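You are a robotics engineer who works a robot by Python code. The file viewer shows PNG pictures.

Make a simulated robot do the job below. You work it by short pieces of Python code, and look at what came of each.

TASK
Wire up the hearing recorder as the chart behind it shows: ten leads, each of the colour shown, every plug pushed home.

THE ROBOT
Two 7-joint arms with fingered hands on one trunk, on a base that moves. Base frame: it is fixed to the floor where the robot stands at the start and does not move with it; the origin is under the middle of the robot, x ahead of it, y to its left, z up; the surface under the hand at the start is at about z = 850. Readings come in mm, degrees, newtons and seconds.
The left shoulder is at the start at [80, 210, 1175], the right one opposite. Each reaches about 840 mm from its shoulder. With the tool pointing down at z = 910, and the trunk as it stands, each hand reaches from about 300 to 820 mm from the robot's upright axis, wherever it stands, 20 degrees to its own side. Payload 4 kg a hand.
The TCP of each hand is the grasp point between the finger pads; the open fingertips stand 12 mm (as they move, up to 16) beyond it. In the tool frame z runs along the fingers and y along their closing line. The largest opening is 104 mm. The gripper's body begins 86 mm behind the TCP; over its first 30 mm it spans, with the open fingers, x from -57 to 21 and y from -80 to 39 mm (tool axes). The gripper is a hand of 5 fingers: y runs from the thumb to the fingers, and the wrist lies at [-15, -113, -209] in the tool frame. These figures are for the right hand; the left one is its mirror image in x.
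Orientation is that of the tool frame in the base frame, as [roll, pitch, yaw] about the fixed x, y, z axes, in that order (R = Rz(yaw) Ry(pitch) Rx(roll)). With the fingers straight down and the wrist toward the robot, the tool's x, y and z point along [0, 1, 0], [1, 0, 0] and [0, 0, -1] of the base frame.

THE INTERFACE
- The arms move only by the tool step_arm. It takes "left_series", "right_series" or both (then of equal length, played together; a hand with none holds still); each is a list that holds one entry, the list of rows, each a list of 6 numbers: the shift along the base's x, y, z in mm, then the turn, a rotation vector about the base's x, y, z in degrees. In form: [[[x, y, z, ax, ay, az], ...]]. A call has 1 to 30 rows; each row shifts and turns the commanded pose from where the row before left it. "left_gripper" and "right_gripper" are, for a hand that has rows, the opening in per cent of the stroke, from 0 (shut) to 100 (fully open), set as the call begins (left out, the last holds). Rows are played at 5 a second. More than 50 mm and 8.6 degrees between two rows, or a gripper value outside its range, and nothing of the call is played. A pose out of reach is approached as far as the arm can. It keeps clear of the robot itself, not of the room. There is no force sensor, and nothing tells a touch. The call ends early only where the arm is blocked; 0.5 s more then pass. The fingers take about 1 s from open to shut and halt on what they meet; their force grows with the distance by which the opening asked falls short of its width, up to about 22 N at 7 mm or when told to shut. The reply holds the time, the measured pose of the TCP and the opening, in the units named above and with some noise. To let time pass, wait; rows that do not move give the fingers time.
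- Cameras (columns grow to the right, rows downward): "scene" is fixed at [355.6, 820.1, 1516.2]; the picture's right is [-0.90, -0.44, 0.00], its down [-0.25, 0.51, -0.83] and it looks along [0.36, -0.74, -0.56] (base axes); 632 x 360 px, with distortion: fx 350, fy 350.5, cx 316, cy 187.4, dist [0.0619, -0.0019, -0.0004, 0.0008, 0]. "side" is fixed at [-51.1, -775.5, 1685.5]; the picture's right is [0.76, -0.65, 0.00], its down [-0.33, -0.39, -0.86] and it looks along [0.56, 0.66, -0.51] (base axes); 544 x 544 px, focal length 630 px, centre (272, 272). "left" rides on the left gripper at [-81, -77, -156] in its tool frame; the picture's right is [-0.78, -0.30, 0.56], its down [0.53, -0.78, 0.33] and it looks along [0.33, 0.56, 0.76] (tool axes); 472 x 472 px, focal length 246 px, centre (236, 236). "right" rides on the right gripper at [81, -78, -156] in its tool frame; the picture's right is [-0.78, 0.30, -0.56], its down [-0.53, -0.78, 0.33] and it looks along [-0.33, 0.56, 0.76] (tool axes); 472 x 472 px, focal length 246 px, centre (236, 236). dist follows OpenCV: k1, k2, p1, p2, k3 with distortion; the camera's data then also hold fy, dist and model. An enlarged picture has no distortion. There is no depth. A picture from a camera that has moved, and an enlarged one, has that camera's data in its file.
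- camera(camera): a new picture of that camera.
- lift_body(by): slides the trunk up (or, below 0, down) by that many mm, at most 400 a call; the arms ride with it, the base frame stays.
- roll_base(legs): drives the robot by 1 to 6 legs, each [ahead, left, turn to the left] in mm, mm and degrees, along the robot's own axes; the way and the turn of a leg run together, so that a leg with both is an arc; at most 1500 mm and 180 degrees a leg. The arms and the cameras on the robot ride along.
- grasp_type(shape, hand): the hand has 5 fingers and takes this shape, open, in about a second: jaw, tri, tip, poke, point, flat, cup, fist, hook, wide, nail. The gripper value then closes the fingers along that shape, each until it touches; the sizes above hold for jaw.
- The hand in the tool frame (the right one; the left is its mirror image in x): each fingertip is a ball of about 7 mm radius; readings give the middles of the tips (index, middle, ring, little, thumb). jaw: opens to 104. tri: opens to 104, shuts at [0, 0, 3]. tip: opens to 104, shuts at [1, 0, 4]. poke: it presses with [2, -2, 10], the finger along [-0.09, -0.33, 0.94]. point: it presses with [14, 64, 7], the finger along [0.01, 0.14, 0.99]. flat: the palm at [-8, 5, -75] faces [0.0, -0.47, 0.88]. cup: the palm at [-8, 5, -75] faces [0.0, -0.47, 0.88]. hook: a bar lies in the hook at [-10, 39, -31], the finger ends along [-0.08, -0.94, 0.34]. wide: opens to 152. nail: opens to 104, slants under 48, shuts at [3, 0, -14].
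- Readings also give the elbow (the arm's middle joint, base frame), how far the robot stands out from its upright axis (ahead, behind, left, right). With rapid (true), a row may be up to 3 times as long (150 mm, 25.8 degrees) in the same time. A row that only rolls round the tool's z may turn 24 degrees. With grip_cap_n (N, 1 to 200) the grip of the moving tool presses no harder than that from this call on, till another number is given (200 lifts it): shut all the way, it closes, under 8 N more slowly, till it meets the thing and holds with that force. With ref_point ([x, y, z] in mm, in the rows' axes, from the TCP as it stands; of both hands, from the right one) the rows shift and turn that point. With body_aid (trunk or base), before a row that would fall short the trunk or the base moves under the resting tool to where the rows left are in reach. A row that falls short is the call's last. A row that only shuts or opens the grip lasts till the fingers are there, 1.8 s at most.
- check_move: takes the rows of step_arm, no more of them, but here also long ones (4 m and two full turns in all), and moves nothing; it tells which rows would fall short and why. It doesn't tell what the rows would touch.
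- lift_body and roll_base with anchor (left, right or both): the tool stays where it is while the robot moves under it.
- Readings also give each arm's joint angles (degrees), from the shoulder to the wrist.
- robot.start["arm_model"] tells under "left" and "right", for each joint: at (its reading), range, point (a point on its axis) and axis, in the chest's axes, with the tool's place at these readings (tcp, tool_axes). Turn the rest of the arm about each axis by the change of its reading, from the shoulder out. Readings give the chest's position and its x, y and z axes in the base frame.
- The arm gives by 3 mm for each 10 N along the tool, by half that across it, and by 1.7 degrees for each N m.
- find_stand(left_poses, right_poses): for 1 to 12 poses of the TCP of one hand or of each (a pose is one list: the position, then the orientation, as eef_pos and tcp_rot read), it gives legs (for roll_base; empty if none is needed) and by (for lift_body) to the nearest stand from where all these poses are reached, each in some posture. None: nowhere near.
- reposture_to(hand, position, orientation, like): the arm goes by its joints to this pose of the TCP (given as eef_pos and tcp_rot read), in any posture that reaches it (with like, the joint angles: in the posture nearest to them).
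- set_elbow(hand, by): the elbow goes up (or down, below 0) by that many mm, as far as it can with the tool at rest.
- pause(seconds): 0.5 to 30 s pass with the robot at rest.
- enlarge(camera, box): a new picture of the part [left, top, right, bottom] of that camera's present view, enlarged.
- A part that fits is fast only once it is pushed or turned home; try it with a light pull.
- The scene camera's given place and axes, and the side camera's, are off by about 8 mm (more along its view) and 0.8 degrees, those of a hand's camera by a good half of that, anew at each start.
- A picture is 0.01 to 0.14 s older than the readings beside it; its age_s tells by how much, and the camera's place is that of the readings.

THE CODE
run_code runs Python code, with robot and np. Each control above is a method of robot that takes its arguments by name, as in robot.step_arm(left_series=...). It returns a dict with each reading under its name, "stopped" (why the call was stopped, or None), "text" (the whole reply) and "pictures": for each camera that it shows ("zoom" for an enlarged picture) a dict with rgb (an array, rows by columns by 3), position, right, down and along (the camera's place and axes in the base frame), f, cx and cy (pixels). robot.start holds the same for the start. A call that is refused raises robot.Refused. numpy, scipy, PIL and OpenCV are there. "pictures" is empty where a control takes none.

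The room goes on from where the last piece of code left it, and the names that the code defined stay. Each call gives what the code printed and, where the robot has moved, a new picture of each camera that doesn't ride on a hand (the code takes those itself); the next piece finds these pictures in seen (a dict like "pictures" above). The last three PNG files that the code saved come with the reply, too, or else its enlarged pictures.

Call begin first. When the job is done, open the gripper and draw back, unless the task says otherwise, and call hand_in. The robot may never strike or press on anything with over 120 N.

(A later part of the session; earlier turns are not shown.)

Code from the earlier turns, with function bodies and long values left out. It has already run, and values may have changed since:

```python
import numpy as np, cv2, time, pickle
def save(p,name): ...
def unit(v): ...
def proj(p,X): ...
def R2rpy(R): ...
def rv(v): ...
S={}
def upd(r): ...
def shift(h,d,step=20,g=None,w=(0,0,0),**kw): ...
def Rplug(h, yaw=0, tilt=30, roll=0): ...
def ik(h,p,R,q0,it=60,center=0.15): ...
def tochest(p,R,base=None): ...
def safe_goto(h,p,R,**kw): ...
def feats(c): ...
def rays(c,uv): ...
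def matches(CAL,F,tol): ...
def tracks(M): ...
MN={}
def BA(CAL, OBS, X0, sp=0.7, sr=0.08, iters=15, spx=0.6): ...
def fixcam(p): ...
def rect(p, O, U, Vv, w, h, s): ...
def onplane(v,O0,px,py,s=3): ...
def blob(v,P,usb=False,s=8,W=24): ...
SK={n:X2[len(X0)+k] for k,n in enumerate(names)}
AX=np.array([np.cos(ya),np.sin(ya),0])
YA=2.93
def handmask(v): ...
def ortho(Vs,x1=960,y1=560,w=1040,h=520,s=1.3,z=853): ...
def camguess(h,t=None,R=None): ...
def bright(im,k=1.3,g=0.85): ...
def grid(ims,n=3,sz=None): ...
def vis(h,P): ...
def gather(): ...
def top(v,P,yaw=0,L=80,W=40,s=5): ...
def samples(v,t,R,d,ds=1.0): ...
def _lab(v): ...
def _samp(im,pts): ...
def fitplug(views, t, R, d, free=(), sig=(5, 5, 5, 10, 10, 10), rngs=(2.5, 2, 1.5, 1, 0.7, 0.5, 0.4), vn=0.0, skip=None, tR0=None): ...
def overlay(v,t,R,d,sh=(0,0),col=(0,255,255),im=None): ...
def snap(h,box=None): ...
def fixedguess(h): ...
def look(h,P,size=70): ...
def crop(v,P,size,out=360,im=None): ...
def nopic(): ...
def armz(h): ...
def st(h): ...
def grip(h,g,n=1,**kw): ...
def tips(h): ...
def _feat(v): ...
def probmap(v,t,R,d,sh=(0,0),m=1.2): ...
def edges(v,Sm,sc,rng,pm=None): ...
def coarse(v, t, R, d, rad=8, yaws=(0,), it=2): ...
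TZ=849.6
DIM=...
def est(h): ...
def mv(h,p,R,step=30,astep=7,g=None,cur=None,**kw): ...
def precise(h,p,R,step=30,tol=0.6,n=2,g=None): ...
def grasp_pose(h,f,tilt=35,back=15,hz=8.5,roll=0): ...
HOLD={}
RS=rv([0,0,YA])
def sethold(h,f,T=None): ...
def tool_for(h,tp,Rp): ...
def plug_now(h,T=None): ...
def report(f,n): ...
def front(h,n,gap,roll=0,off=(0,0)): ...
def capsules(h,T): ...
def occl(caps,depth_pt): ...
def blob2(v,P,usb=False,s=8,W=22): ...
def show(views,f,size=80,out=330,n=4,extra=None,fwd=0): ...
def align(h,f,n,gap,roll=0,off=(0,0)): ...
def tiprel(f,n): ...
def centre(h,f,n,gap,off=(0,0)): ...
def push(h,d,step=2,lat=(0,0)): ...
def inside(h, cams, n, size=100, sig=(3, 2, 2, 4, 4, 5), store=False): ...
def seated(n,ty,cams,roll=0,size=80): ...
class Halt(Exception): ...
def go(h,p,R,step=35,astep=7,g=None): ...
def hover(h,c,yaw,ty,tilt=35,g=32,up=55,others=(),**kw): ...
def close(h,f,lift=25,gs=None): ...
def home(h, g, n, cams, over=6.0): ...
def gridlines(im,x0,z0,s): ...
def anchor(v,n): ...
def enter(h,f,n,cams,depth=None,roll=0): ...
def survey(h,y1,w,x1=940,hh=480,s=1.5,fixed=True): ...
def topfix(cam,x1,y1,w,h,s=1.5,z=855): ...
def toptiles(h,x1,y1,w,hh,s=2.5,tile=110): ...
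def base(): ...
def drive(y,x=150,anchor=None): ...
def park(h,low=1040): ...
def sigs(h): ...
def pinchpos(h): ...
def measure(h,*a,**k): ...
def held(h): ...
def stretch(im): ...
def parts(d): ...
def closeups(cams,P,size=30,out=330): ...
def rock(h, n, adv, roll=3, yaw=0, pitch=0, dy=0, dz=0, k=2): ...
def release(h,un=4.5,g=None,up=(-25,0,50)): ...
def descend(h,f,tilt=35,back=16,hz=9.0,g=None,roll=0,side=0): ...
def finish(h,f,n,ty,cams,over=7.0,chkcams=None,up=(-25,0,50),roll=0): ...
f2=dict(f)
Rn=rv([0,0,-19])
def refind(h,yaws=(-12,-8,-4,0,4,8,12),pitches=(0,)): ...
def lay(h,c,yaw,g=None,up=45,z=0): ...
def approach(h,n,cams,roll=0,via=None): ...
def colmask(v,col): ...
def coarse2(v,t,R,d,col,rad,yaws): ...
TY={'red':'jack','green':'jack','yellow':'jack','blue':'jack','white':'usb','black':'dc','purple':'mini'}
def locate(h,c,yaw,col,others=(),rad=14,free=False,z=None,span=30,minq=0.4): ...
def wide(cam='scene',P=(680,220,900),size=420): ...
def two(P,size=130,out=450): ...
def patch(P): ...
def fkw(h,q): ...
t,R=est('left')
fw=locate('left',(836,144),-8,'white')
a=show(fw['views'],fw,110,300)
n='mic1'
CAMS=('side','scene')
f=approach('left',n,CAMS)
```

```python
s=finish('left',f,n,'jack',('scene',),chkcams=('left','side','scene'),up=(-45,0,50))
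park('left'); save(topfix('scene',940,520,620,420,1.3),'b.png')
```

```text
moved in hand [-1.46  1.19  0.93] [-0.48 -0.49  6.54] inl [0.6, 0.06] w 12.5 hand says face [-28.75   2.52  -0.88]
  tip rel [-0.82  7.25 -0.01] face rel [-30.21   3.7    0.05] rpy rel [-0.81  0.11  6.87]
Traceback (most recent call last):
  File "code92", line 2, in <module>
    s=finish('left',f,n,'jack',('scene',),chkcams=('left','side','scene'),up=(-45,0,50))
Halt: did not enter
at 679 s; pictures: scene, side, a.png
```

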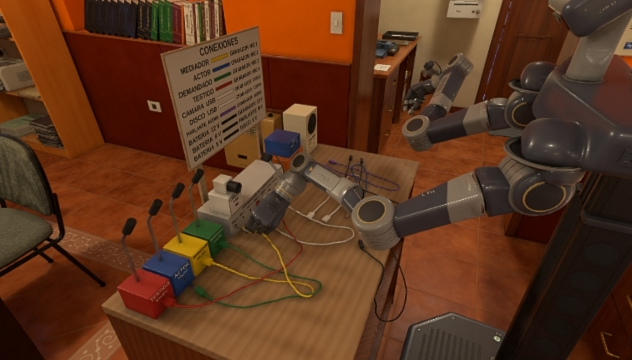

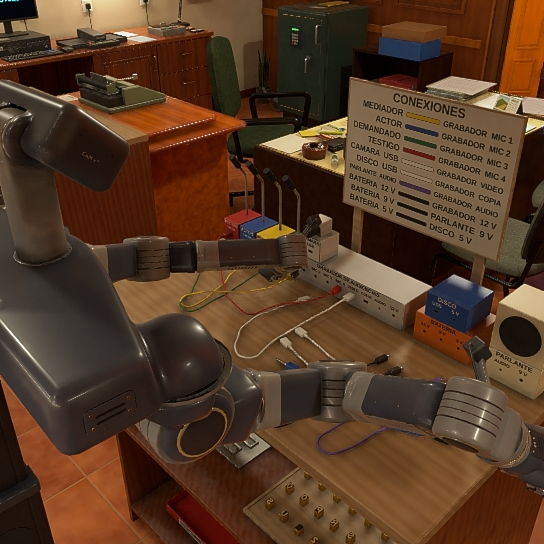

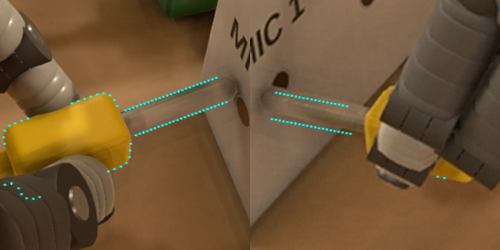

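```python
lib29 = r'''
def enter(h,f,n,cams,depth=None,roll=0,lim=1.0):
    for i in range(3):
        e=tiprel(f,n); a=R2rpy(RS.T@f['R'])
        if np.hypot(e[1],e[2])<2.5 and np.hypot(a[1],a[2])<3: break
        align(h,f,n,5,roll); f=measure(h,cams,n)
    else: raise Halt('not centred')
    for i in range(5):
        centre(h,f,n,2.2); f=measure(h,cams,n); e=tiprel(f,n)
        if np.hypot(e[1],e[2])<lim and f['inl'][0]>0.2: break
    else: raise Halt('not centred')
    Lp=f['d']['Lp']; d1=min(4.0,Lp-4.5)
    push(h,-e[0]+d1,step=1.6,lat=(-0.8*e[1],-0.8*e[2])); g=inside(h,cams,n); g['cmd']=d1-Lp; e=tiprel(g,n)
    if np.hypot(e[1],e[2])>2.0 or e[0]<0.8:
        save(show(g['views'],g,60,330),'a.png'); push(h,-9); raise Halt('missed the socket')
    if Lp>20:
        push(h,5,lat=tuple(-0.5*(RS.T@(g['t']-SK[n]))[1:])); g=inside(h,cams,n); g['cmd']=d1+5-Lp
    return g
'''
open('lib29.py','w').write(lib29); exec(lib29)
nopic(); push('left',-16,step=3); refind('left',yaws=(-4,0,4,8,12)); f=measure('left',CAMS,n); align('left',f,n,6); f=measure('left',CAMS,n); print(tips('left'))
save(show(f['views'],f,70,280,extra=SK[n],fwd=8),'a.png')
```

```text
refind [0.76 1.33 0.24] [-0.65 -1.55  5.71] [0.67]
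moved in hand [-0.21 -0.34  0.62] [-0.68  0.44  0.33] inl [0.67, 0.12, 0.3] sd [0.15 0.11 0.14 1.94 0.29 0.2 ] anch [[-1.0, 0.1], None, None]
  tip rel [-8.28  4.94  0.51] face rel [-37.72   1.88   0.09] rpy rel [-1.78 -0.82  5.94]
  pinch in plug [-16.94  -0.56   3.12]
moved in hand [-0.3  -0.49 -0.79] [ 0.67  0.35 -1.8 ] inl [0.64, 0.24, 0.21] sd [0.15 0.11 0.14 1.9  0.23 0.19] anch [[-0.2, -0.3], None, None]
  tip rel [-6.35 -1.71 -0.41] face rel [-35.93  -0.69  -0.23] rpy rel [ 0.57  0.33 -1.98]
  pinch in plug [-16.66  -0.55   3.81]
(array([-1.6, 10.5,  3.1]), array([ -1. , -13.6,   3.5]))
at 682 s; pictures: scene, side, a.png
```

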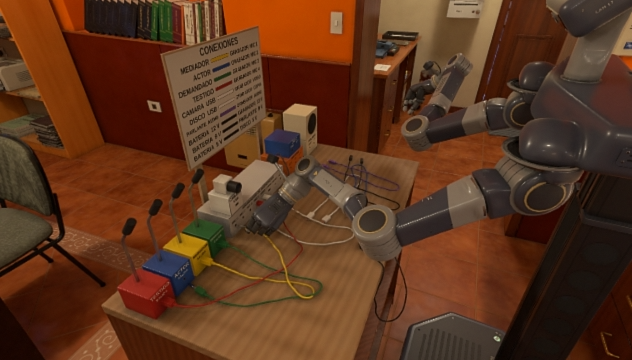

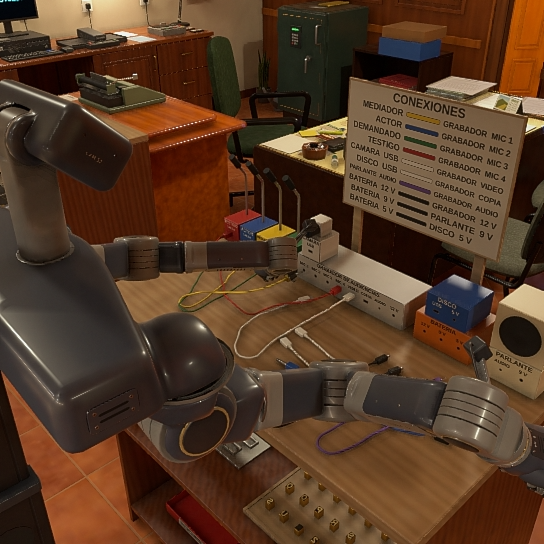

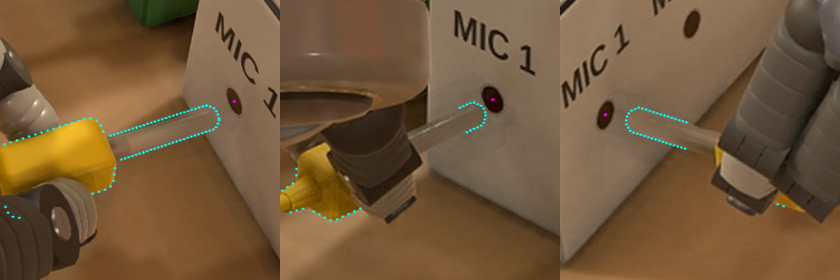

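```python
s=finish('left',f,n,'jack',CAMS,chkcams=('left','side','scene'),up=(-45,0,50))
park('left'); save(topfix('scene',940,520,620,420,1.3),'b.png')
```

```text
moved in hand [-0.08 -0.28  0.33] [ 0.76 -0.06 -0.45] inl [0.6, 0.28, 0.21] sd [0.13 0.12 0.14 1.9  0.24 0.21] anch [[-0.4, -0.6], None, None]
  tip rel [-1.97 -0.9  -0.19] face rel [-31.54   0.34  -0.04] rpy rel [ 1.33  0.3  -2.41]
  pinch in plug [-16.57  -0.35   3.5 ]
moved in hand [-0.13 -0.28 -0.02] [ 0.64  1.09 -0.08] inl [0.49, 0.09, 0.11] w 12.0 hand says face [-25.99   1.24   0.56]
  tip rel [ 3.43 -0.31 -0.18] face rel [-26.13   0.96   0.53] rpy rel [ 1.96  1.38 -2.47]
moved in hand [-0.19 -0.1   0.36] [ 0.99 -1.79 -0.48] inl [0.45, 0.01, 0.06] w 12.0 hand says face [-21.44   2.13  -0.2 ]
  tip rel [7.91 0.55 0.95] face rel [-21.64   2.03   0.16] rpy rel [ 2.31 -1.52 -2.87]
moved in hand [-1.35  0.33  0.26] [2.75 0.77 1.75] inl [0.24, 0.13, 0.0] w 12.0 hand says face [-6.03  0.01 -0.58]
  tip rel [22.23  0.22 -0.89] face rel [-7.36  0.38 -0.3 ] rpy rel [ 4.13  1.15 -0.3 ]
moved in hand [-1.83  0.17  0.06] [ 2.32 -0.84  0.74] inl [0.2, 0.13, 0.01] w 12.0 hand says face [2.16 0.26 0.02]
  tip rel [29.93 -0.11  0.25] face rel [0.33 0.49 0.1 ] rpy rel [ 3.85 -0.3  -1.15]
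mic1 face rel [-0.03  0.24  0.09] rpy [ 5.27  0.1  -0.79] inl [0.4, 0.47, 0.42]
left [ 603.   397.3 1021.2] q [96, 71, -66, 105, 64, -75, 54] elbow [182, 415, 1061] armz 339 w 20.5
at 700 s; pictures: scene, side, a.png, b.png
```

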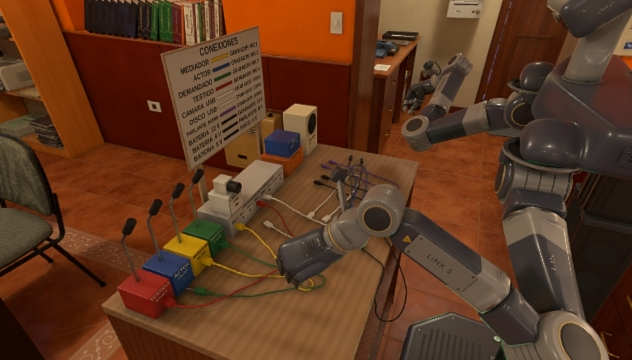

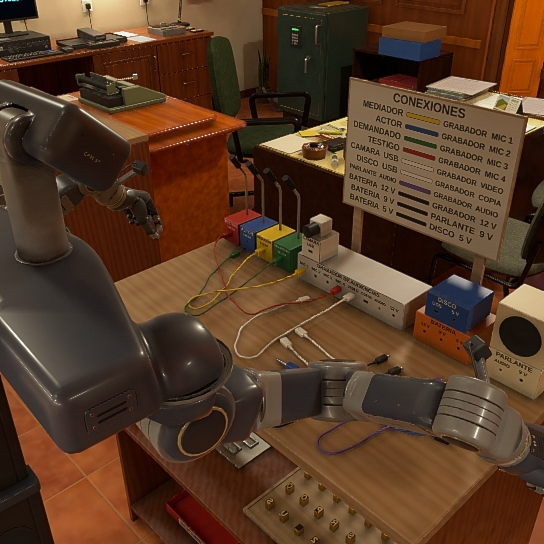

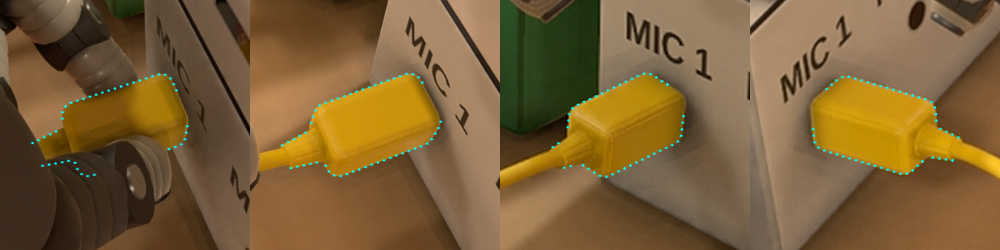

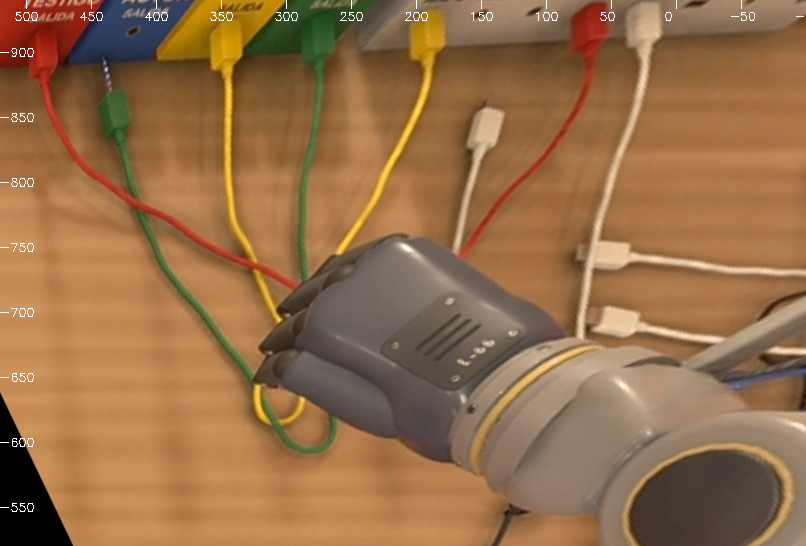

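```python
lib30 = r'''
def observe(h,n,dy=250,dx=0):
    s=1 if h=='left' else -1; P=SK[n]
    go(h,[P[0]-222+dx,P[1]+s*dy,P[2]+78],Rplug(h,-s*115,60),g=18); st(h)
'''
open('lib30.py','w').write(lib30); exec(lib30)
nopic(); drive(200)
go('left',[640,330,1030],Rplug('left',-80,40)); observe('left','r12',dy=270)
f=hover('right',(805,-131),-7,'black',g=28); st('right'); descend('right',f,back=16); close('right',f,28); f0=refind('right',yaws=(-4,0,4)); CAMS=('left','side'); f0=measure('right',CAMS)
save(np.hstack([show(f['views'],f,60,280),show(f0['views'],f0,60,280)]),'a.png')
```

```text
base [148.1 198.2  -0.2]
left [696.9 206.3 959.1] q [36, 54, -64, 73, 102, -58, 9] elbow [410, 564, 984] armz 138 w 17.9
plug [ 804.3  -130.62  855.93] rpy [ 0.3   0.15 -7.18] inl [0.7] coarse 0.84
right [ 802.3 -105.1  912.8] q [-36, 58, 63, 72, -81, -62, 90] elbow [418, 152, 1004] armz 157 w 31.5
down err [ 1.17 -0.42  0.01]
width 14.1 13.5 [ 0.6 11.1  3.7] [  0.4 -11.6   2.1]
refind [-0.12  1.87  0.03] [0.84 0.71 3.35] [0.57]
moved in hand [ 0.09 -0.08 -0.22] [ 1.46 -1.08  0.52] inl [0.64, 0.12, 0.0] sd [0.29 0.37 0.38 2.42 0.82 0.54] anch []
  pinch in plug [-17.64  -0.28   3.62]
at 720 s; pictures: scene, side, a.png
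```

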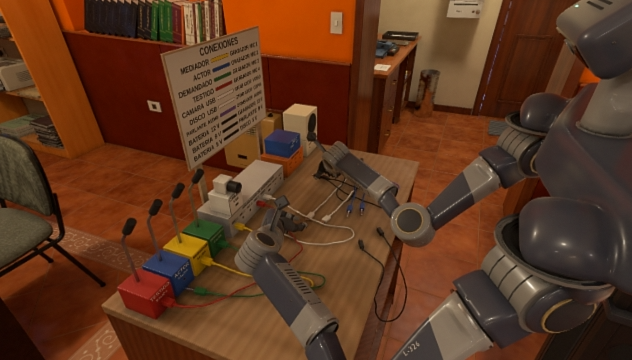

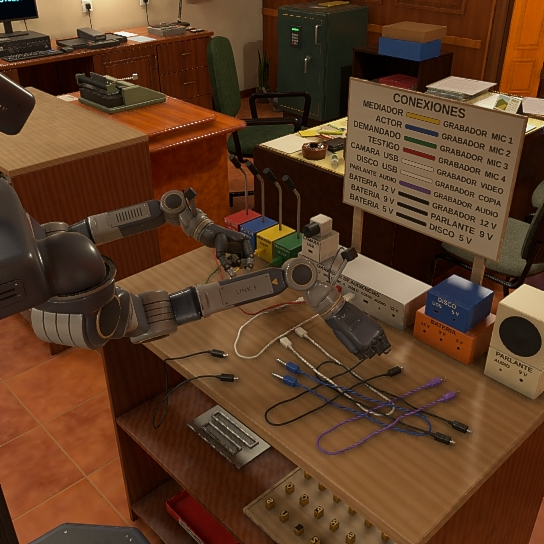

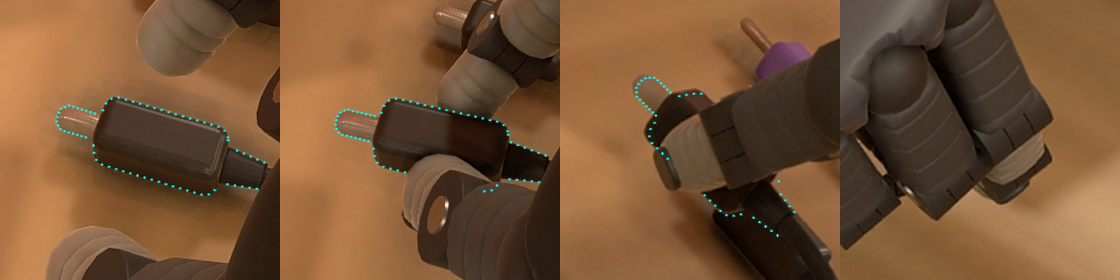

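```python
nopic(); n='r12'; CAMS=('left','scene','side'); f=approach('right',n,CAMS); save(show(f['views'],f,55,280,extra=SK[n],fwd=8),'a.png')
```

```text
refind [ 0.56  0.07 -0.  ] [ 0.38  0.68 -0.5 ] [0.65]
moved in hand [ 0.02 -1.32  0.42] [ 0.54 -0.77 -6.04] inl [0.6, 0.35, 0.26, 0.0] sd [0.16 0.23 0.23 2.16 0.48 0.49] anch [[0.4, -0.3], [0.3, -0.4], None, None]
  tip rel [-9.38 -1.3  -0.06] face rel [-18.53  -0.32  -0.13] rpy rel [ 0.44 -0.42 -6.08]
  pinch in plug [-18.2   -1.06   3.23]
moved in hand [-0.01 -0.02 -0.32] [-0.45  0.24  0.33] inl [0.57, 0.25, 0.15, 0.0] sd [0.17 0.23 0.25 1.9  0.57 0.52] anch [[1.0, -0.6], [0.3, -0.4], None, None]
  tip rel [-4.48 -0.25 -0.39] face rel [-13.68  -0.31  -0.4 ] rpy rel [-0.41 -0.04  0.37]
  pinch in plug [-18.21  -0.96   3.47]
right [885.4 -66.8 887.1] q [-27, 61, 58, 50, -83, -53, 94] elbow [451, 122, 1018] armz 168 w 12.2
at 725 s; pictures: scene, side, a.png
```

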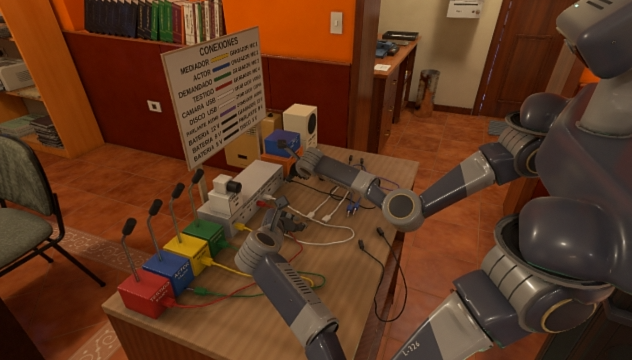

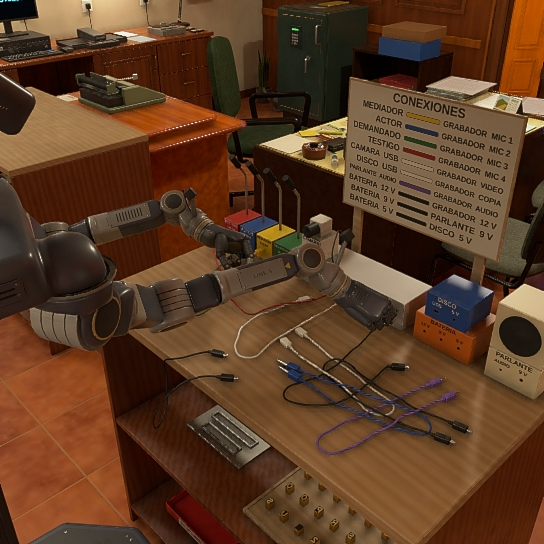

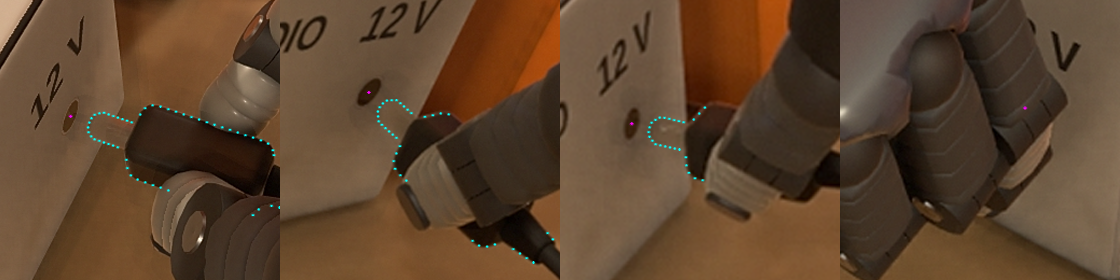

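```python
CAMS=('left','scene'); s=finish('right',f,n,'dc',CAMS,over=5.5,chkcams=('right','left','scene'),up=(-40,0,55))
```

```text
moved in hand [ 0.01 -0.06 -0.17] [-0.33  0.15 -0.01] inl [0.46, 0.3, 0.15] sd [0.17 0.23 0.25 1.87 0.53 0.52] anch [[0.6, -1.1], [0.2, -0.4], None]
  tip rel [-1.98 -0.28 -0.25] face rel [-11.18  -0.34  -0.25] rpy rel [-0.75  0.01  0.37]
  pinch in plug [-18.23  -0.92   3.59]
moved in hand [-1.15  0.08  0.49] [-0.81  1.13  1.56] inl [0.35, 0.09, 0.06] w 11.6 hand says face [-6.91 -0.61  0.31]
  tip rel [ 1.14 -0.25  0.59] face rel [-8.06 -0.53  0.8 ] rpy rel [-1.53  1.27  1.75]
moved in hand [-3.48  1.07 -0.94] [-1.3   4.02  9.44] inl [0.27, 0.15, 0.03] w 11.4 hand says face [-2.3  -2.37  1.06]
  tip rel [ 3.27  0.16 -0.61] face rel [-5.78 -1.31  0.13] rpy rel [-1.66  4.66  9.19]
moved in hand [ 0.73  0.58 -0.19] [-0.03 -0.02 -0.08] inl [0.05, 0.01, 0.0] w 11.4 hand says face [-0.16 -2.47  2.03]
  tip rel [ 9.77 -1.94  1.76] face rel [ 0.57 -1.89  1.82] rpy rel [-0.84  0.39 -0.27]
r12 face rel [-0.02 -0.31 -0.32] rpy [-5.92 -1.76  2.66] inl [0.18, 0.33, 0.32]
at 737 s; pictures: scene, side, a.png
```

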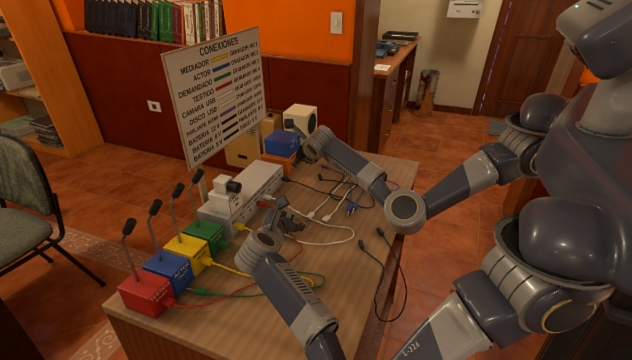

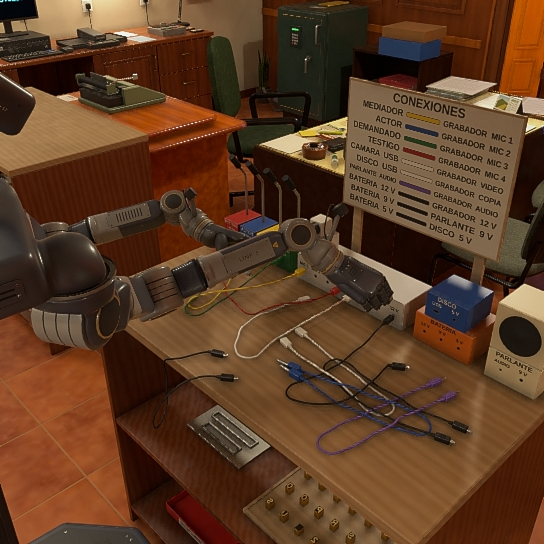

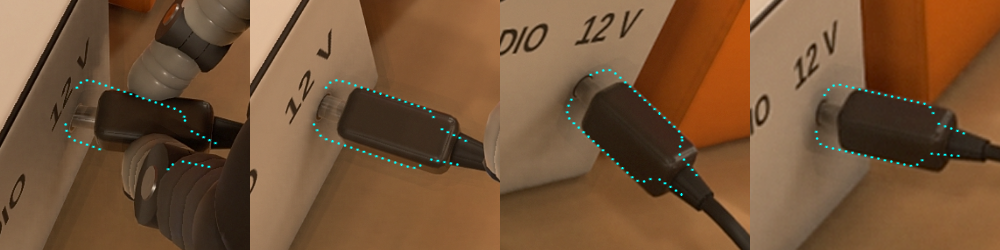

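```python
lib31 = r'''
def depthfit(vs,n,col,sk0=None,roll=0,xs=None):
    # plug in its socket: try every depth and skew, keep the best outline
    d=DIM[TY[col]]; R0=RS@rv([roll,0,0]); cands=[]
    def sk(i,v,Sm,sc): return (Sm[:,0]!=1)*(1.0 if sk0 is None else sk0(i,v,Sm,sc))
    for x in (np.arange(0,d['Lp'],2.2) if xs is None else xs):
        for y in(-5,0,5):
            R=R0@rv([0,0,y]); t=SK[n]-R[:,0]*x
            f=fitplug(vs,t,R,d,vn=0.3,sig=(1.5,.5,.5,6,2.5,3),rngs=(1.6,1,.6),skip=sk); cands.append((score(vs,f,sk),f))
    f=max(cands,key=lambda c:c[0])[1]; f=fitplug(vs,f['t'],f['R'],d,vn=0.3,sig=(1.5,.5,.5,6,2.5,3),rngs=(.8,.6,.5,.4),skip=sk); f['views']=vs; f['skip']=sk; return f
def score(vs,f,sk):
    s=0
    for i,v in enumerate(vs):
        Sm,sc=samples(v,f['t'],f['R'],f['d']); Sm[:,4:6]+=f['sh'][i]*sc; o,w=edges(v,Sm,sc,0.6,probmap(v,f['t'],f['R'],f['d'],f['sh'][i],0.7)); w=w*sk(i,v,Sm,sc)*(abs(o)<0.3)
        ax=proj(v,[f['t'],f['t']+f['R'][:,0]]); ax=unit(ax[1]-ax[0]); s+=(w*(1+3*(Sm[:,6:8]@ax)**2)).sum()
    return s
def seated(n,col,cams,roll=0,size=80,xs=None):
    vs=[look(k,SK[n]-AX*14,size) for k in cams]; f=depthfit(vs,n,col,None,roll,xs)
    print(n,'face rel',RS.T@(f['t']-SK[n]),'rpy',R2rpy(RS.T@f['R']),'inl',f['inl']); return f
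def inside2(h,cams,n,col,roll=0,xs=None):
    vs=[look(k,SK[n]-AX*14,90) for k in (h,)+tuple(cams)]; tp,Rp=plug_now(h,vs[0]['T']); sk0=occl(capsules(h,vs[0]['T']),tp-Rp[:,0]*8)
    x0=-(tp-SK[n])@AX
    f=depthfit(vs,n,col,sk0,roll,np.clip(x0+np.array([-1,1.2,3.4,5.6]),0,40) if xs is None else xs); f['hand']=RS.T@(tp-SK[n])
    print('face',RS.T@(f['t']-SK[n]),'rpy',R2rpy(RS.T@f['R']),'hand',f['hand'],'inl',f['inl'],'w',S[h+'_gripper_width']); return f
def regrasp(h,s,n,tilt=35,back=18,dz=0,roll=0):
    d=s['d']; R=Rplug(h,YA,tilt,roll); c=SK[n]+AX*((s['t']-SK[n])@AX-back)+[0,0,dz]; p=c-R@np.array([0,0,3.0])
    go(h,p+[-8,0,30],R,step=15,g=(d['W']+11)/1.04); upd(robot.pause(seconds=0.5)); mv(h,p+[0,0,6],R,step=8); precise(h,p,R,step=4,n=1)
    grip(h,(d['W']+2)/1.04); grip(h,max(0,(d['W']-10)/1.04),3); sethold(h,dict(t=SK[n]+AX*((s['t']-SK[n])@AX),R=RS@rv([roll,0,0]),d=d),est(h))
'''
open('lib31.py','w').write(lib31); exec(lib31)
t0=time.time(); s=seated(n,'black',('right','left','scene')); print(time.time()-t0); a=show(s['views'],s,55,250,fwd=-6)
regrasp('right',s,n); g=inside2('right',CAMS,n,'black'); save(np.vstack([a,show(g['views'],g,55,250,fwd=-6)]),'a.png')
```

```text
r12 face rel [-5.58 -0.7  -0.59] rpy [-6.4  -3.2   4.13] inl [0.47, 0.47, 0.6]
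8.18348240852356
face [-5.89 -0.65 -0.16] rpy [-1.84 -5.64  2.42] hand [-5.58  0.    0.  ] inl [0.37, 0.03, 0.09] w 14.2
at 745 s; pictures: scene, side, a.png
```

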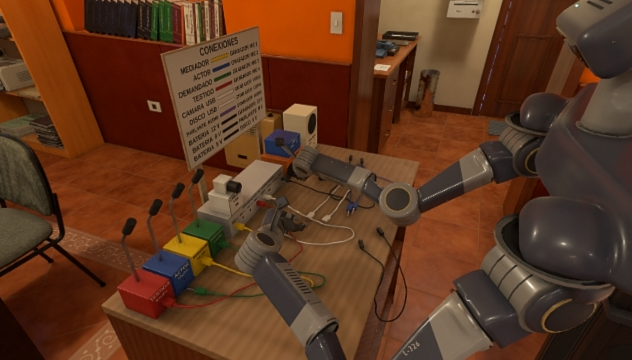

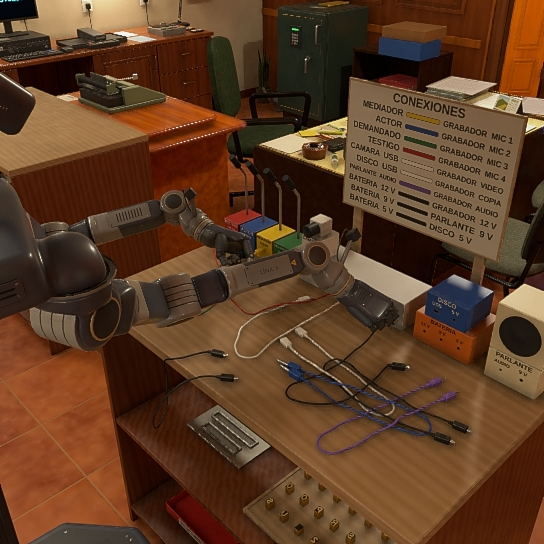

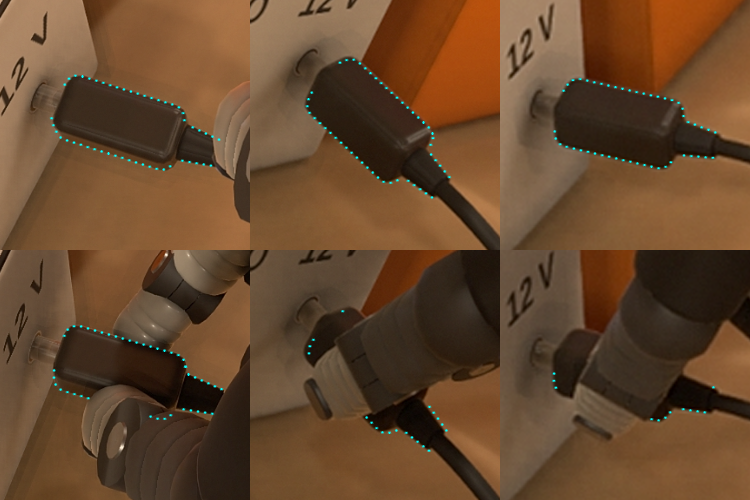

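```python
push('right',3,step=1.5,lat=(1.0,0.6)); g=inside2('right',CAMS,n,'black'); print(tips('right'))
rock('right',n,3,roll=0,dy=0.8,dz=0.0,k=1); g=inside2('right',CAMS,n,'black'); print(tips('right'))
save(show(g['views'],g,50,300,fwd=-6),'a.png')
```

```text
face [-6.21  0.18 -0.21] rpy [-1.19 -4.15  0.63] hand [-5.29  1.24 -0.29] inl [0.35, 0.0, 0.11] w 14.1
(array([ 0.9, 11.6,  3. ]), array([  0.1, -10.7,   0.6]))
face [-5.54 -0.45 -0.28] rpy [-1.19 -5.22  2.26] hand [-4.    0.59  0.11] inl [0.34, 0.13, 0.03] w 14.1
(array([ 0.9, 11.6,  3. ]), array([  0.1, -10.7,   0.6]))
at 748 s; pictures: scene, side, a.png
```

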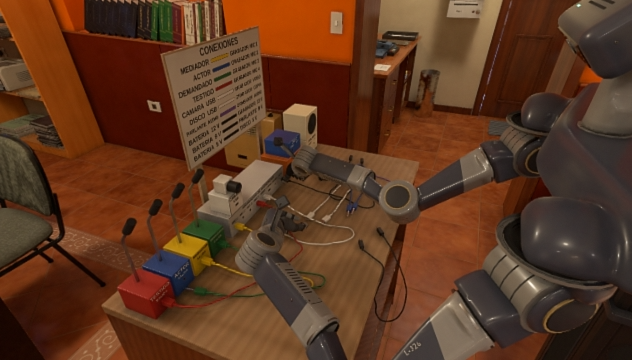

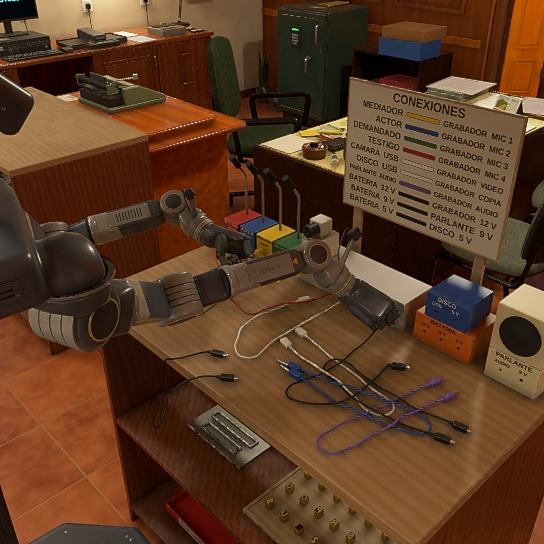

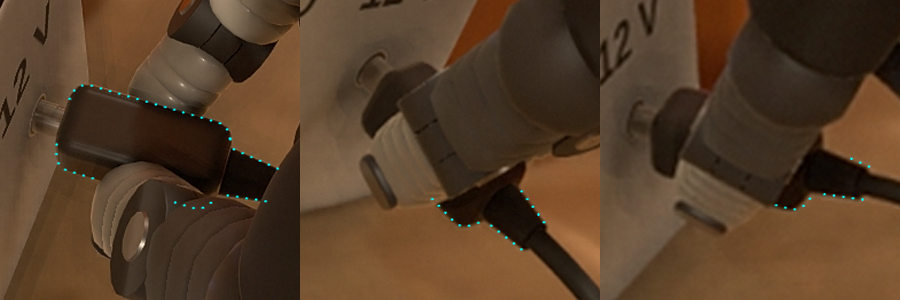

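```python
push('right',0,lat=(0.6,2.2),step=0.8); g=inside2('right',CAMS,n,'black'); print(tips('right'))
rock('right',n,1,roll=0,dy=0,dz=1.2,k=1); g=inside2('right',CAMS,n,'black'); print(tips('right'))
save(show(g['views'],g,50,300,fwd=-6),'a.png')
```

```text
face [-5.06 -0.32  0.05] rpy [-1.48 -0.35  0.72] hand [-3.82  1.16  1.82] inl [0.35, 0.13, 0.05] w 13.2
(array([ 0.9, 11.6,  3. ]), array([  0.1, -10.7,   0.6]))
face [-3.7  -0.23  0.02] rpy [-1.21  0.13 -0.45] hand [-2.44  1.62  1.72] inl [0.35, 0.09, 0.09] w 13.4
(array([ 0.9, 11.6,  3. ]), array([  0.7, -10.6,   0.9]))
at 752 s; pictures: scene, side, a.png
```

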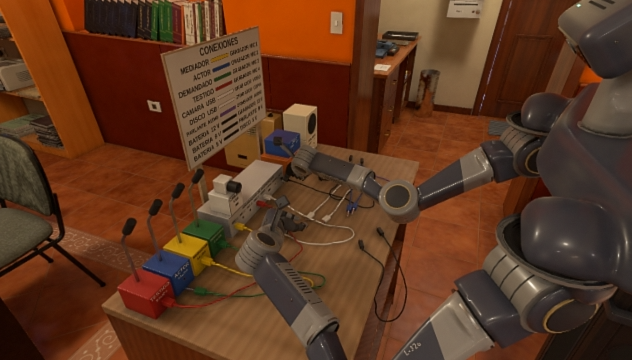

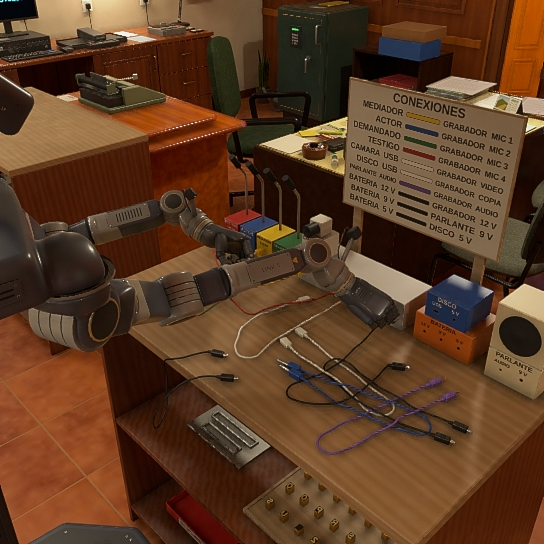

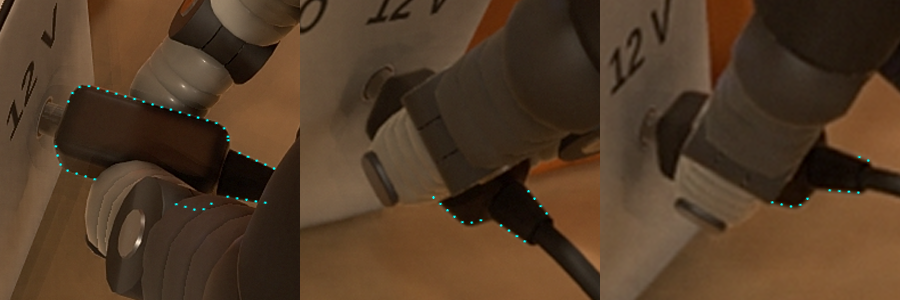

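```python
rock('right',n,4,roll=0,dy=0,dz=0.6,k=1); g=inside2('right',CAMS,n,'black')
push('right',2,step=1); g=inside2('right',CAMS,n,'black'); a=show(g['views'][:1],g,55,250,fwd=-6); save(a,'a.png')
if (g['t']-SK[n])@AX>-0.8:
    release('right',un=5,up=(-40,0,55)); s=seated(n,'black',('right','left','scene'),xs=(0,2,4)); save(np.hstack([a,show(s['views'],s,55,250,fwd=-6)]),'a.png')
```

```text
face [-0.66 -0.88  0.08] rpy [ 1.9  -1.11  0.4 ] hand [0.45 0.95 2.2 ] inl [0.36, 0.08, 0.03] w 13.4
face [-0.2  -0.18  0.04] rpy [0.53 0.23 0.09] hand [1.84 1.37 1.57] inl [0.36, 0.14, 0.08] w 13.4
r12 face rel [ 0.35 -0.71 -0.04] rpy [-0.25 -0.4   0.32] inl [0.56, 0.5, 0.51]
at 760 s; pictures: scene, side, a.png
```

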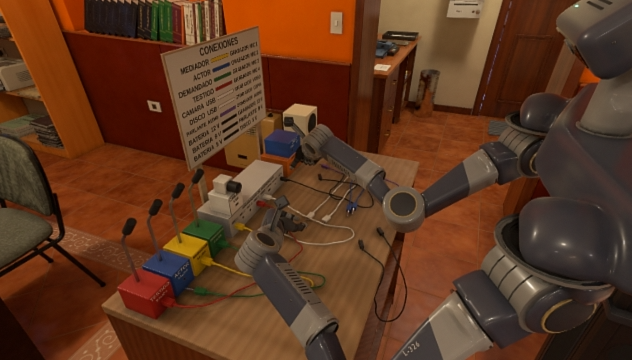

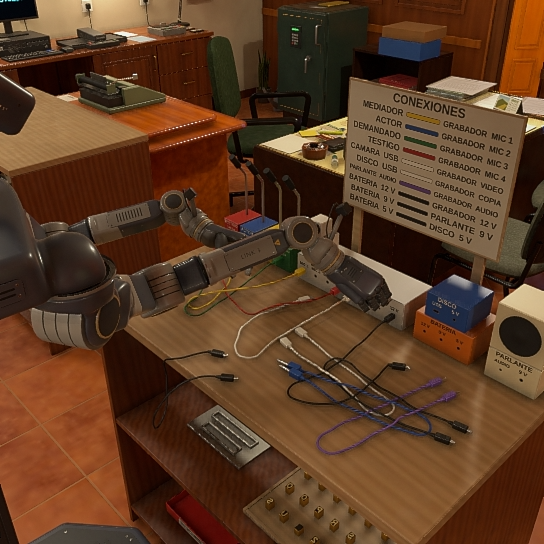

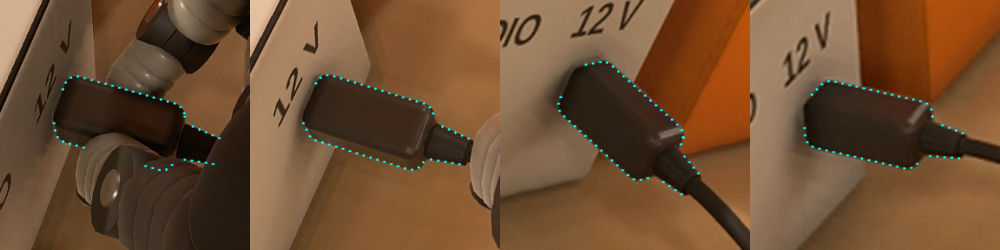

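```python
lib32 = r'''
def drivehome(h,n,col,cams,cmd,roll=0,maxlag=5.2,it=10,rk=0):
    g=inside2(h,cams,n,col,roll); last=-99; stuck=0
    for i in range(it):
        x=(g['t']-SK[n])@AX; a=R2rpy(RS.T@g['R']); lag=cmd-g['hand'][0]
        if x>-0.7 and (lag>4.2 and x-last<0.6): break
        if g['hand'][0]-x>6: raise Halt('fingers slip')
        stuck=stuck+1 if x-last<0.4 and lag>3.5 else 0; last=x
        if stuck>3: raise Halt('stuck')
        L=17+max(-x,0)+3; dy=float(np.clip(np.radians(a[2])*L*0.9,-2,2)); dz=float(np.clip(-np.radians(a[1])*L*0.8,-2,2))
        if np.hypot(a[1],a[2])>3.5 and lag>2.5: adv=0.3
        else: adv=float(np.clip(maxlag-lag+(1.5 if x<-1.5 and stuck==0 else 0),0.3,3.5))
        s=1 if h=='right' else -1
        if np.hypot(dy,dz)>0.5: shift(h,RS@np.array([0,dy,dz]),step=1.2)
        if x>-1.5: push(h,adv,step=1)
        else: rock(h,n,adv,roll=rk,dy=0.5*(stuck>0),dz=0.7,k=1)
        cmd+=adv; g=inside2(h,cams,n,col,roll); save(show(g['views'],g,55,250,fwd=-6),'a.png')
    g['cmd']=cmd; print('lag',round(cmd-g['hand'][0],1)); return g
def start_in(h,f,n,cams,roll=0,lim=0.8,d1=3.0):
    for i in range(3):
        e=tiprel(f,n); a=R2rpy(RS.T@f['R'])
        if np.hypot(e[1],e[2])<2.5 and np.hypot(a[1],a[2])<2.5: break
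        align(h,f,n,5,roll); f=measure(h,cams,n)
    else: raise Halt('not centred')
    for i in range(5):
        centre(h,f,n,2.2); f=measure(h,cams,n); e=tiprel(f,n)
        if np.hypot(e[1],e[2])<lim and f['inl'][0]>0.2: break
    else: raise Halt('not centred')
    push(h,-e[0]+d1,step=1.4,lat=(-0.8*e[1],-0.8*e[2])); g=inside(h,cams,n); e=tiprel(g,n)
    if np.hypot(e[1],e[2])>2.0 or e[0]<0.5:
        save(show(g['views'],g,60,330),'a.png'); push(h,-9); raise Halt('missed the socket')
    return d1-f['d']['Lp']
def done(h,g,n,col,cams,roll=0,up=(-40,0,55)):
    a=show(g['views'][:1],g,55,250,fwd=-g['d']['Lp']/2); save(a,'a.png')
    if (g['t']-SK[n])@AX<-1.0: raise Halt('not home')
    release(h,un=float(np.clip(g['cmd']-g['hand'][0],1,6)),up=up); s=seated(n,col,cams,roll,xs=(0,2,4)); save(np.hstack([a,show(s['views'],s,55,250,fwd=-g['d']['Lp']/2)]),'a.png'); return s
'''
open('lib32.py','w').write(lib32); exec(lib32)
go('right',[690,-270,1040],Rplug('right',80,5)); upd(robot.pause(seconds=0.8)); st('right')
p0,im=survey('right',120,560,930,440,2.0); save(im,'a.png')
```

```text
right [ 689.7 -268.4 1039.4] q [6, 79, 59, 78, -34, -102, -51] elbow [520, -25, 1104] armz 254 w 20.5
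at 765 s; pictures: scene, side, a.png
```

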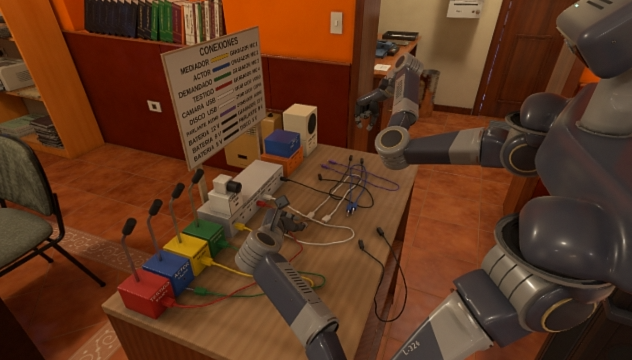

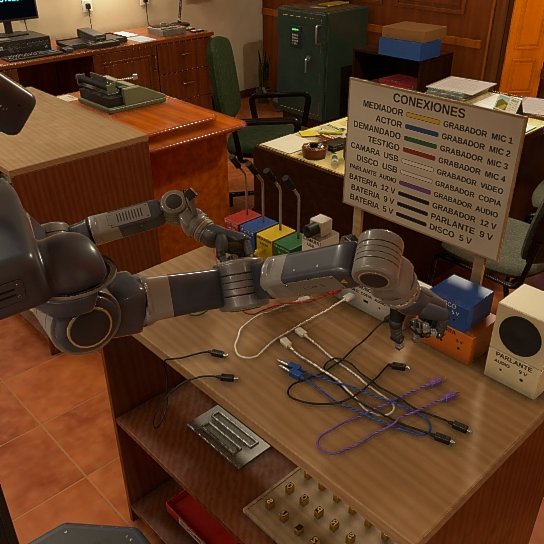

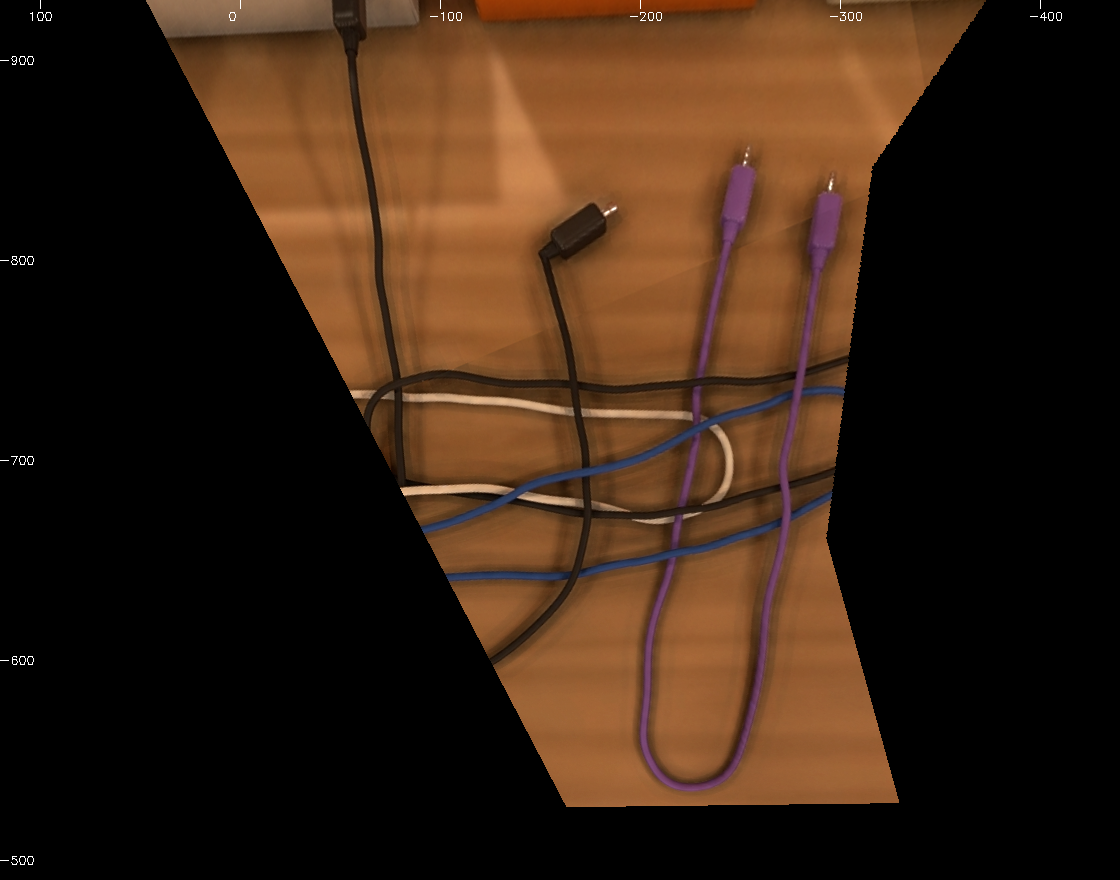

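```python
nopic()
for yaw in(-55,-45):
  for tl in(35,45):
    for by in(200,300,400):
        p,R=tochest([815,-169,862],Rplug('right',yaw,tl),[150,by,0,1174]); q,e,mg,P=ik('right',p,R,[-27,61,58,50,-83,-53,94]); print(yaw,tl,by,np.round(q),round(e,1),round(mg))
for hd in(-20,-35):
    p,R=tochest([815,-169,862],Rplug('right',-55,35),[130,250,hd,1174]); q,e,mg,P=ik('right',p,R,[-27,61,58,50,-83,-53,94]); print(hd,np.round(q),round(e,1),round(mg))
for hd in(15,30):
    p,R=tochest([815,-169,862],Rplug('right',-55,35),[130,250,hd,1174]); q,e,mg,P=ik('right',p,R,[-27,61,58,50,-83,-53,94]); print(hd,np.round(q),round(e,1),round(mg))
```

```text
-55 35 200 [  2.  80.  34.   2. -80. -94. 168.] 86.0 0
-55 35 300 [ 10.  79.  31.   2. -80. -88. 159.] 65.0 0
-55 35 400 [ 25.  91.  29.   2. -84. -79. 167.] 270.9 0
-55 45 200 [ -2.  76.  27.   2. -80. -92. 172.] 54.0 0
-55 45 300 [  7.  76.  24.   2. -80. -85. 168.] 50.9 0
-55 45 400 [ 21.  87.  21.   2. -83. -76. 172.] 228.0 0
-45 35 200 [ -5.  71.  37.  11. -84. -88. 151.] 0.0 9
-45 35 300 [  8.  74.  27.   3. -77. -81. 149.] 0.0 1
-45 35 400 [ 18.  76.  27.   2. -78. -73. 143.] 23.0 0
-45 45 200 [-10.  64.  36.  20. -88. -85. 156.] 0.0 16
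-45 45 300 [  2.  65.  30.  18. -84. -77. 151.] 0.0 16
-45 45 400 [ 16.  72.  18.   2. -76. -69. 154.] 7.2 0
-20 [ -0.  99.  41.   2. -87. -92. 172.] 391.0 0
-35 [-10. 104.  43.   2. -88. -92. 172.] 487.7 0
15 [ 18.  71.  37.  10. -84. -90. 153.] 0.0 8
30 [ 27.  62.  51.  36. -93. -84. 138.] 0.0 31
at 765 s; pictures: a.png
```

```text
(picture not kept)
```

```python
nopic(); R=Rplug('right',-34,38); d=unit(R@MN['right'][0]); go('right',np.array([815,-169,TZ+8])+d*55/d[2],R,g=30); upd(robot.pause(seconds=0.8)); st('right')
f=locate('right',(815,-169),-55,'black'); a=show(f['views'],f,70,280)
f2=dict(f); Rn=rv([0,0,-35]); f2['R']=Rn; f2['t']=f['c']+Rn[:,0]*14
descend('right',f2,back=14,hz=9); grip('right',18); grip('right',2,4,grip_cap_n=7); shift('right',[0,0,3]); print(S['right_gripper_width'])
t,R=est('right'); mv('right',t+[8,14,0],rv([0,0,48])@R,step=6,astep=4); shift('right',[0,0,-2]); grip('right',28,3,grip_cap_n=200); shift('right',[0,10,45],step=10)
f=hover('right',(823,-155),0,'black',g=28); save(np.hstack([a,show(f['views'],f,70,280)]),'a.png')
```

```text
right [ 820.7 -141.7  910.9] q [-22, 67, 58, 42, -101, -78, 130] elbow [474, 110, 1047] armz 197 w 31.1
plug [ 813.79 -159.36  855.84] rpy [ -0.02  -0.04 -46.56] inl [0.16] coarse 0.69
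Traceback (most recent call last):
  File "code104", line 3, in <module>
    f=locate('right',(815,-169),-55,'black'); a=show(f['views'],f,70,280)
Halt: poor fit
at 769 s; pictures: scene, side, a.png
```

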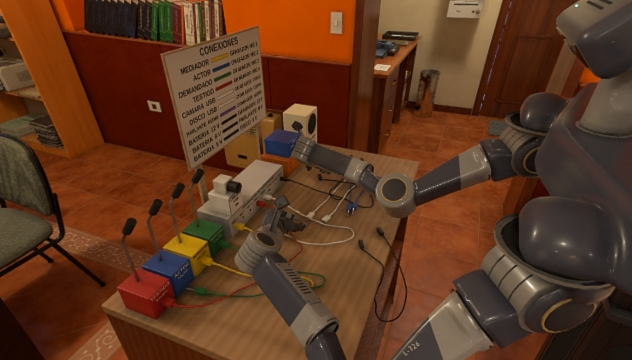

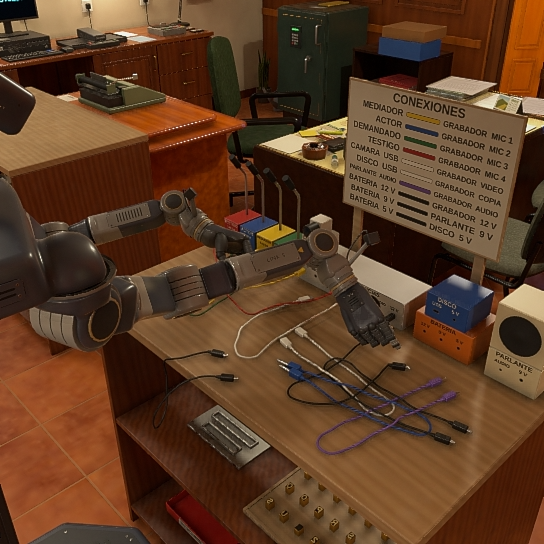

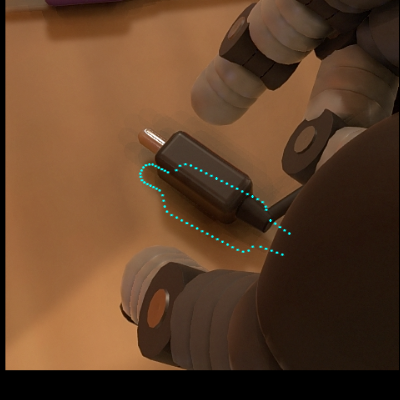

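```python
lib33 = r'''
_colmask=colmask
def colmask(v,col):
    if col!='black': return _colmask(v,col)
    L,a,b=np.moveaxis(_lab(v),2,0); Lm=np.percentile(L,70); m=((L<0.55*Lm)&(np.hypot(a,b)<23)).astype(np.uint8)
    r=m.shape[0]*0.1; big=(cv2.distanceTransform(np.pad(m,60,mode='edge'),cv2.DIST_L2,3)>r).astype(np.uint8)
    if big.any(): m=m*(cv2.distanceTransform(1-big,cv2.DIST_L2,3)>r+3)[60:-60,60:-60]
    return m.astype(np.float32)
'''
open('lib33.py','w').write(lib33); exec(lib33)
f=locate('right',(815,-169),-55,'black',rad=9); a=show(f['views'],f,70,280)
f2=dict(f); Rn=rv([0,0,-35]); f2['R']=Rn; f2['t']=f['c']+Rn[:,0]*14
descend('right',f2,back=14,hz=9); grip('right',18); grip('right',2,4,grip_cap_n=7); shift('right',[0,0,3]); print(S['right_gripper_width'])
t,R=est('right'); mv('right',t+[8,14,0],rv([0,0,48])@R,step=6,astep=4); shift('right',[0,0,-2]); grip('right',28,3,grip_cap_n=200); shift('right',[0,10,45],step=10)
f=hover('right',(823,-155),0,'black',g=28); save(np.hstack([a,show(f['views'],f,70,280)]),'a.png')
```

```text
plug [ 813.99 -169.05  855.85] rpy [  0.05  -0.01 -55.4 ] inl [0.51] coarse 0.8
down err [ 0.68  0.06 -1.32]
14.9
plug [ 824.95 -152.27  855.91] rpy [ 0.34  0.11 14.88] inl [0.81] coarse 0.86
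at 786 s; pictures: scene, side, a.png
```

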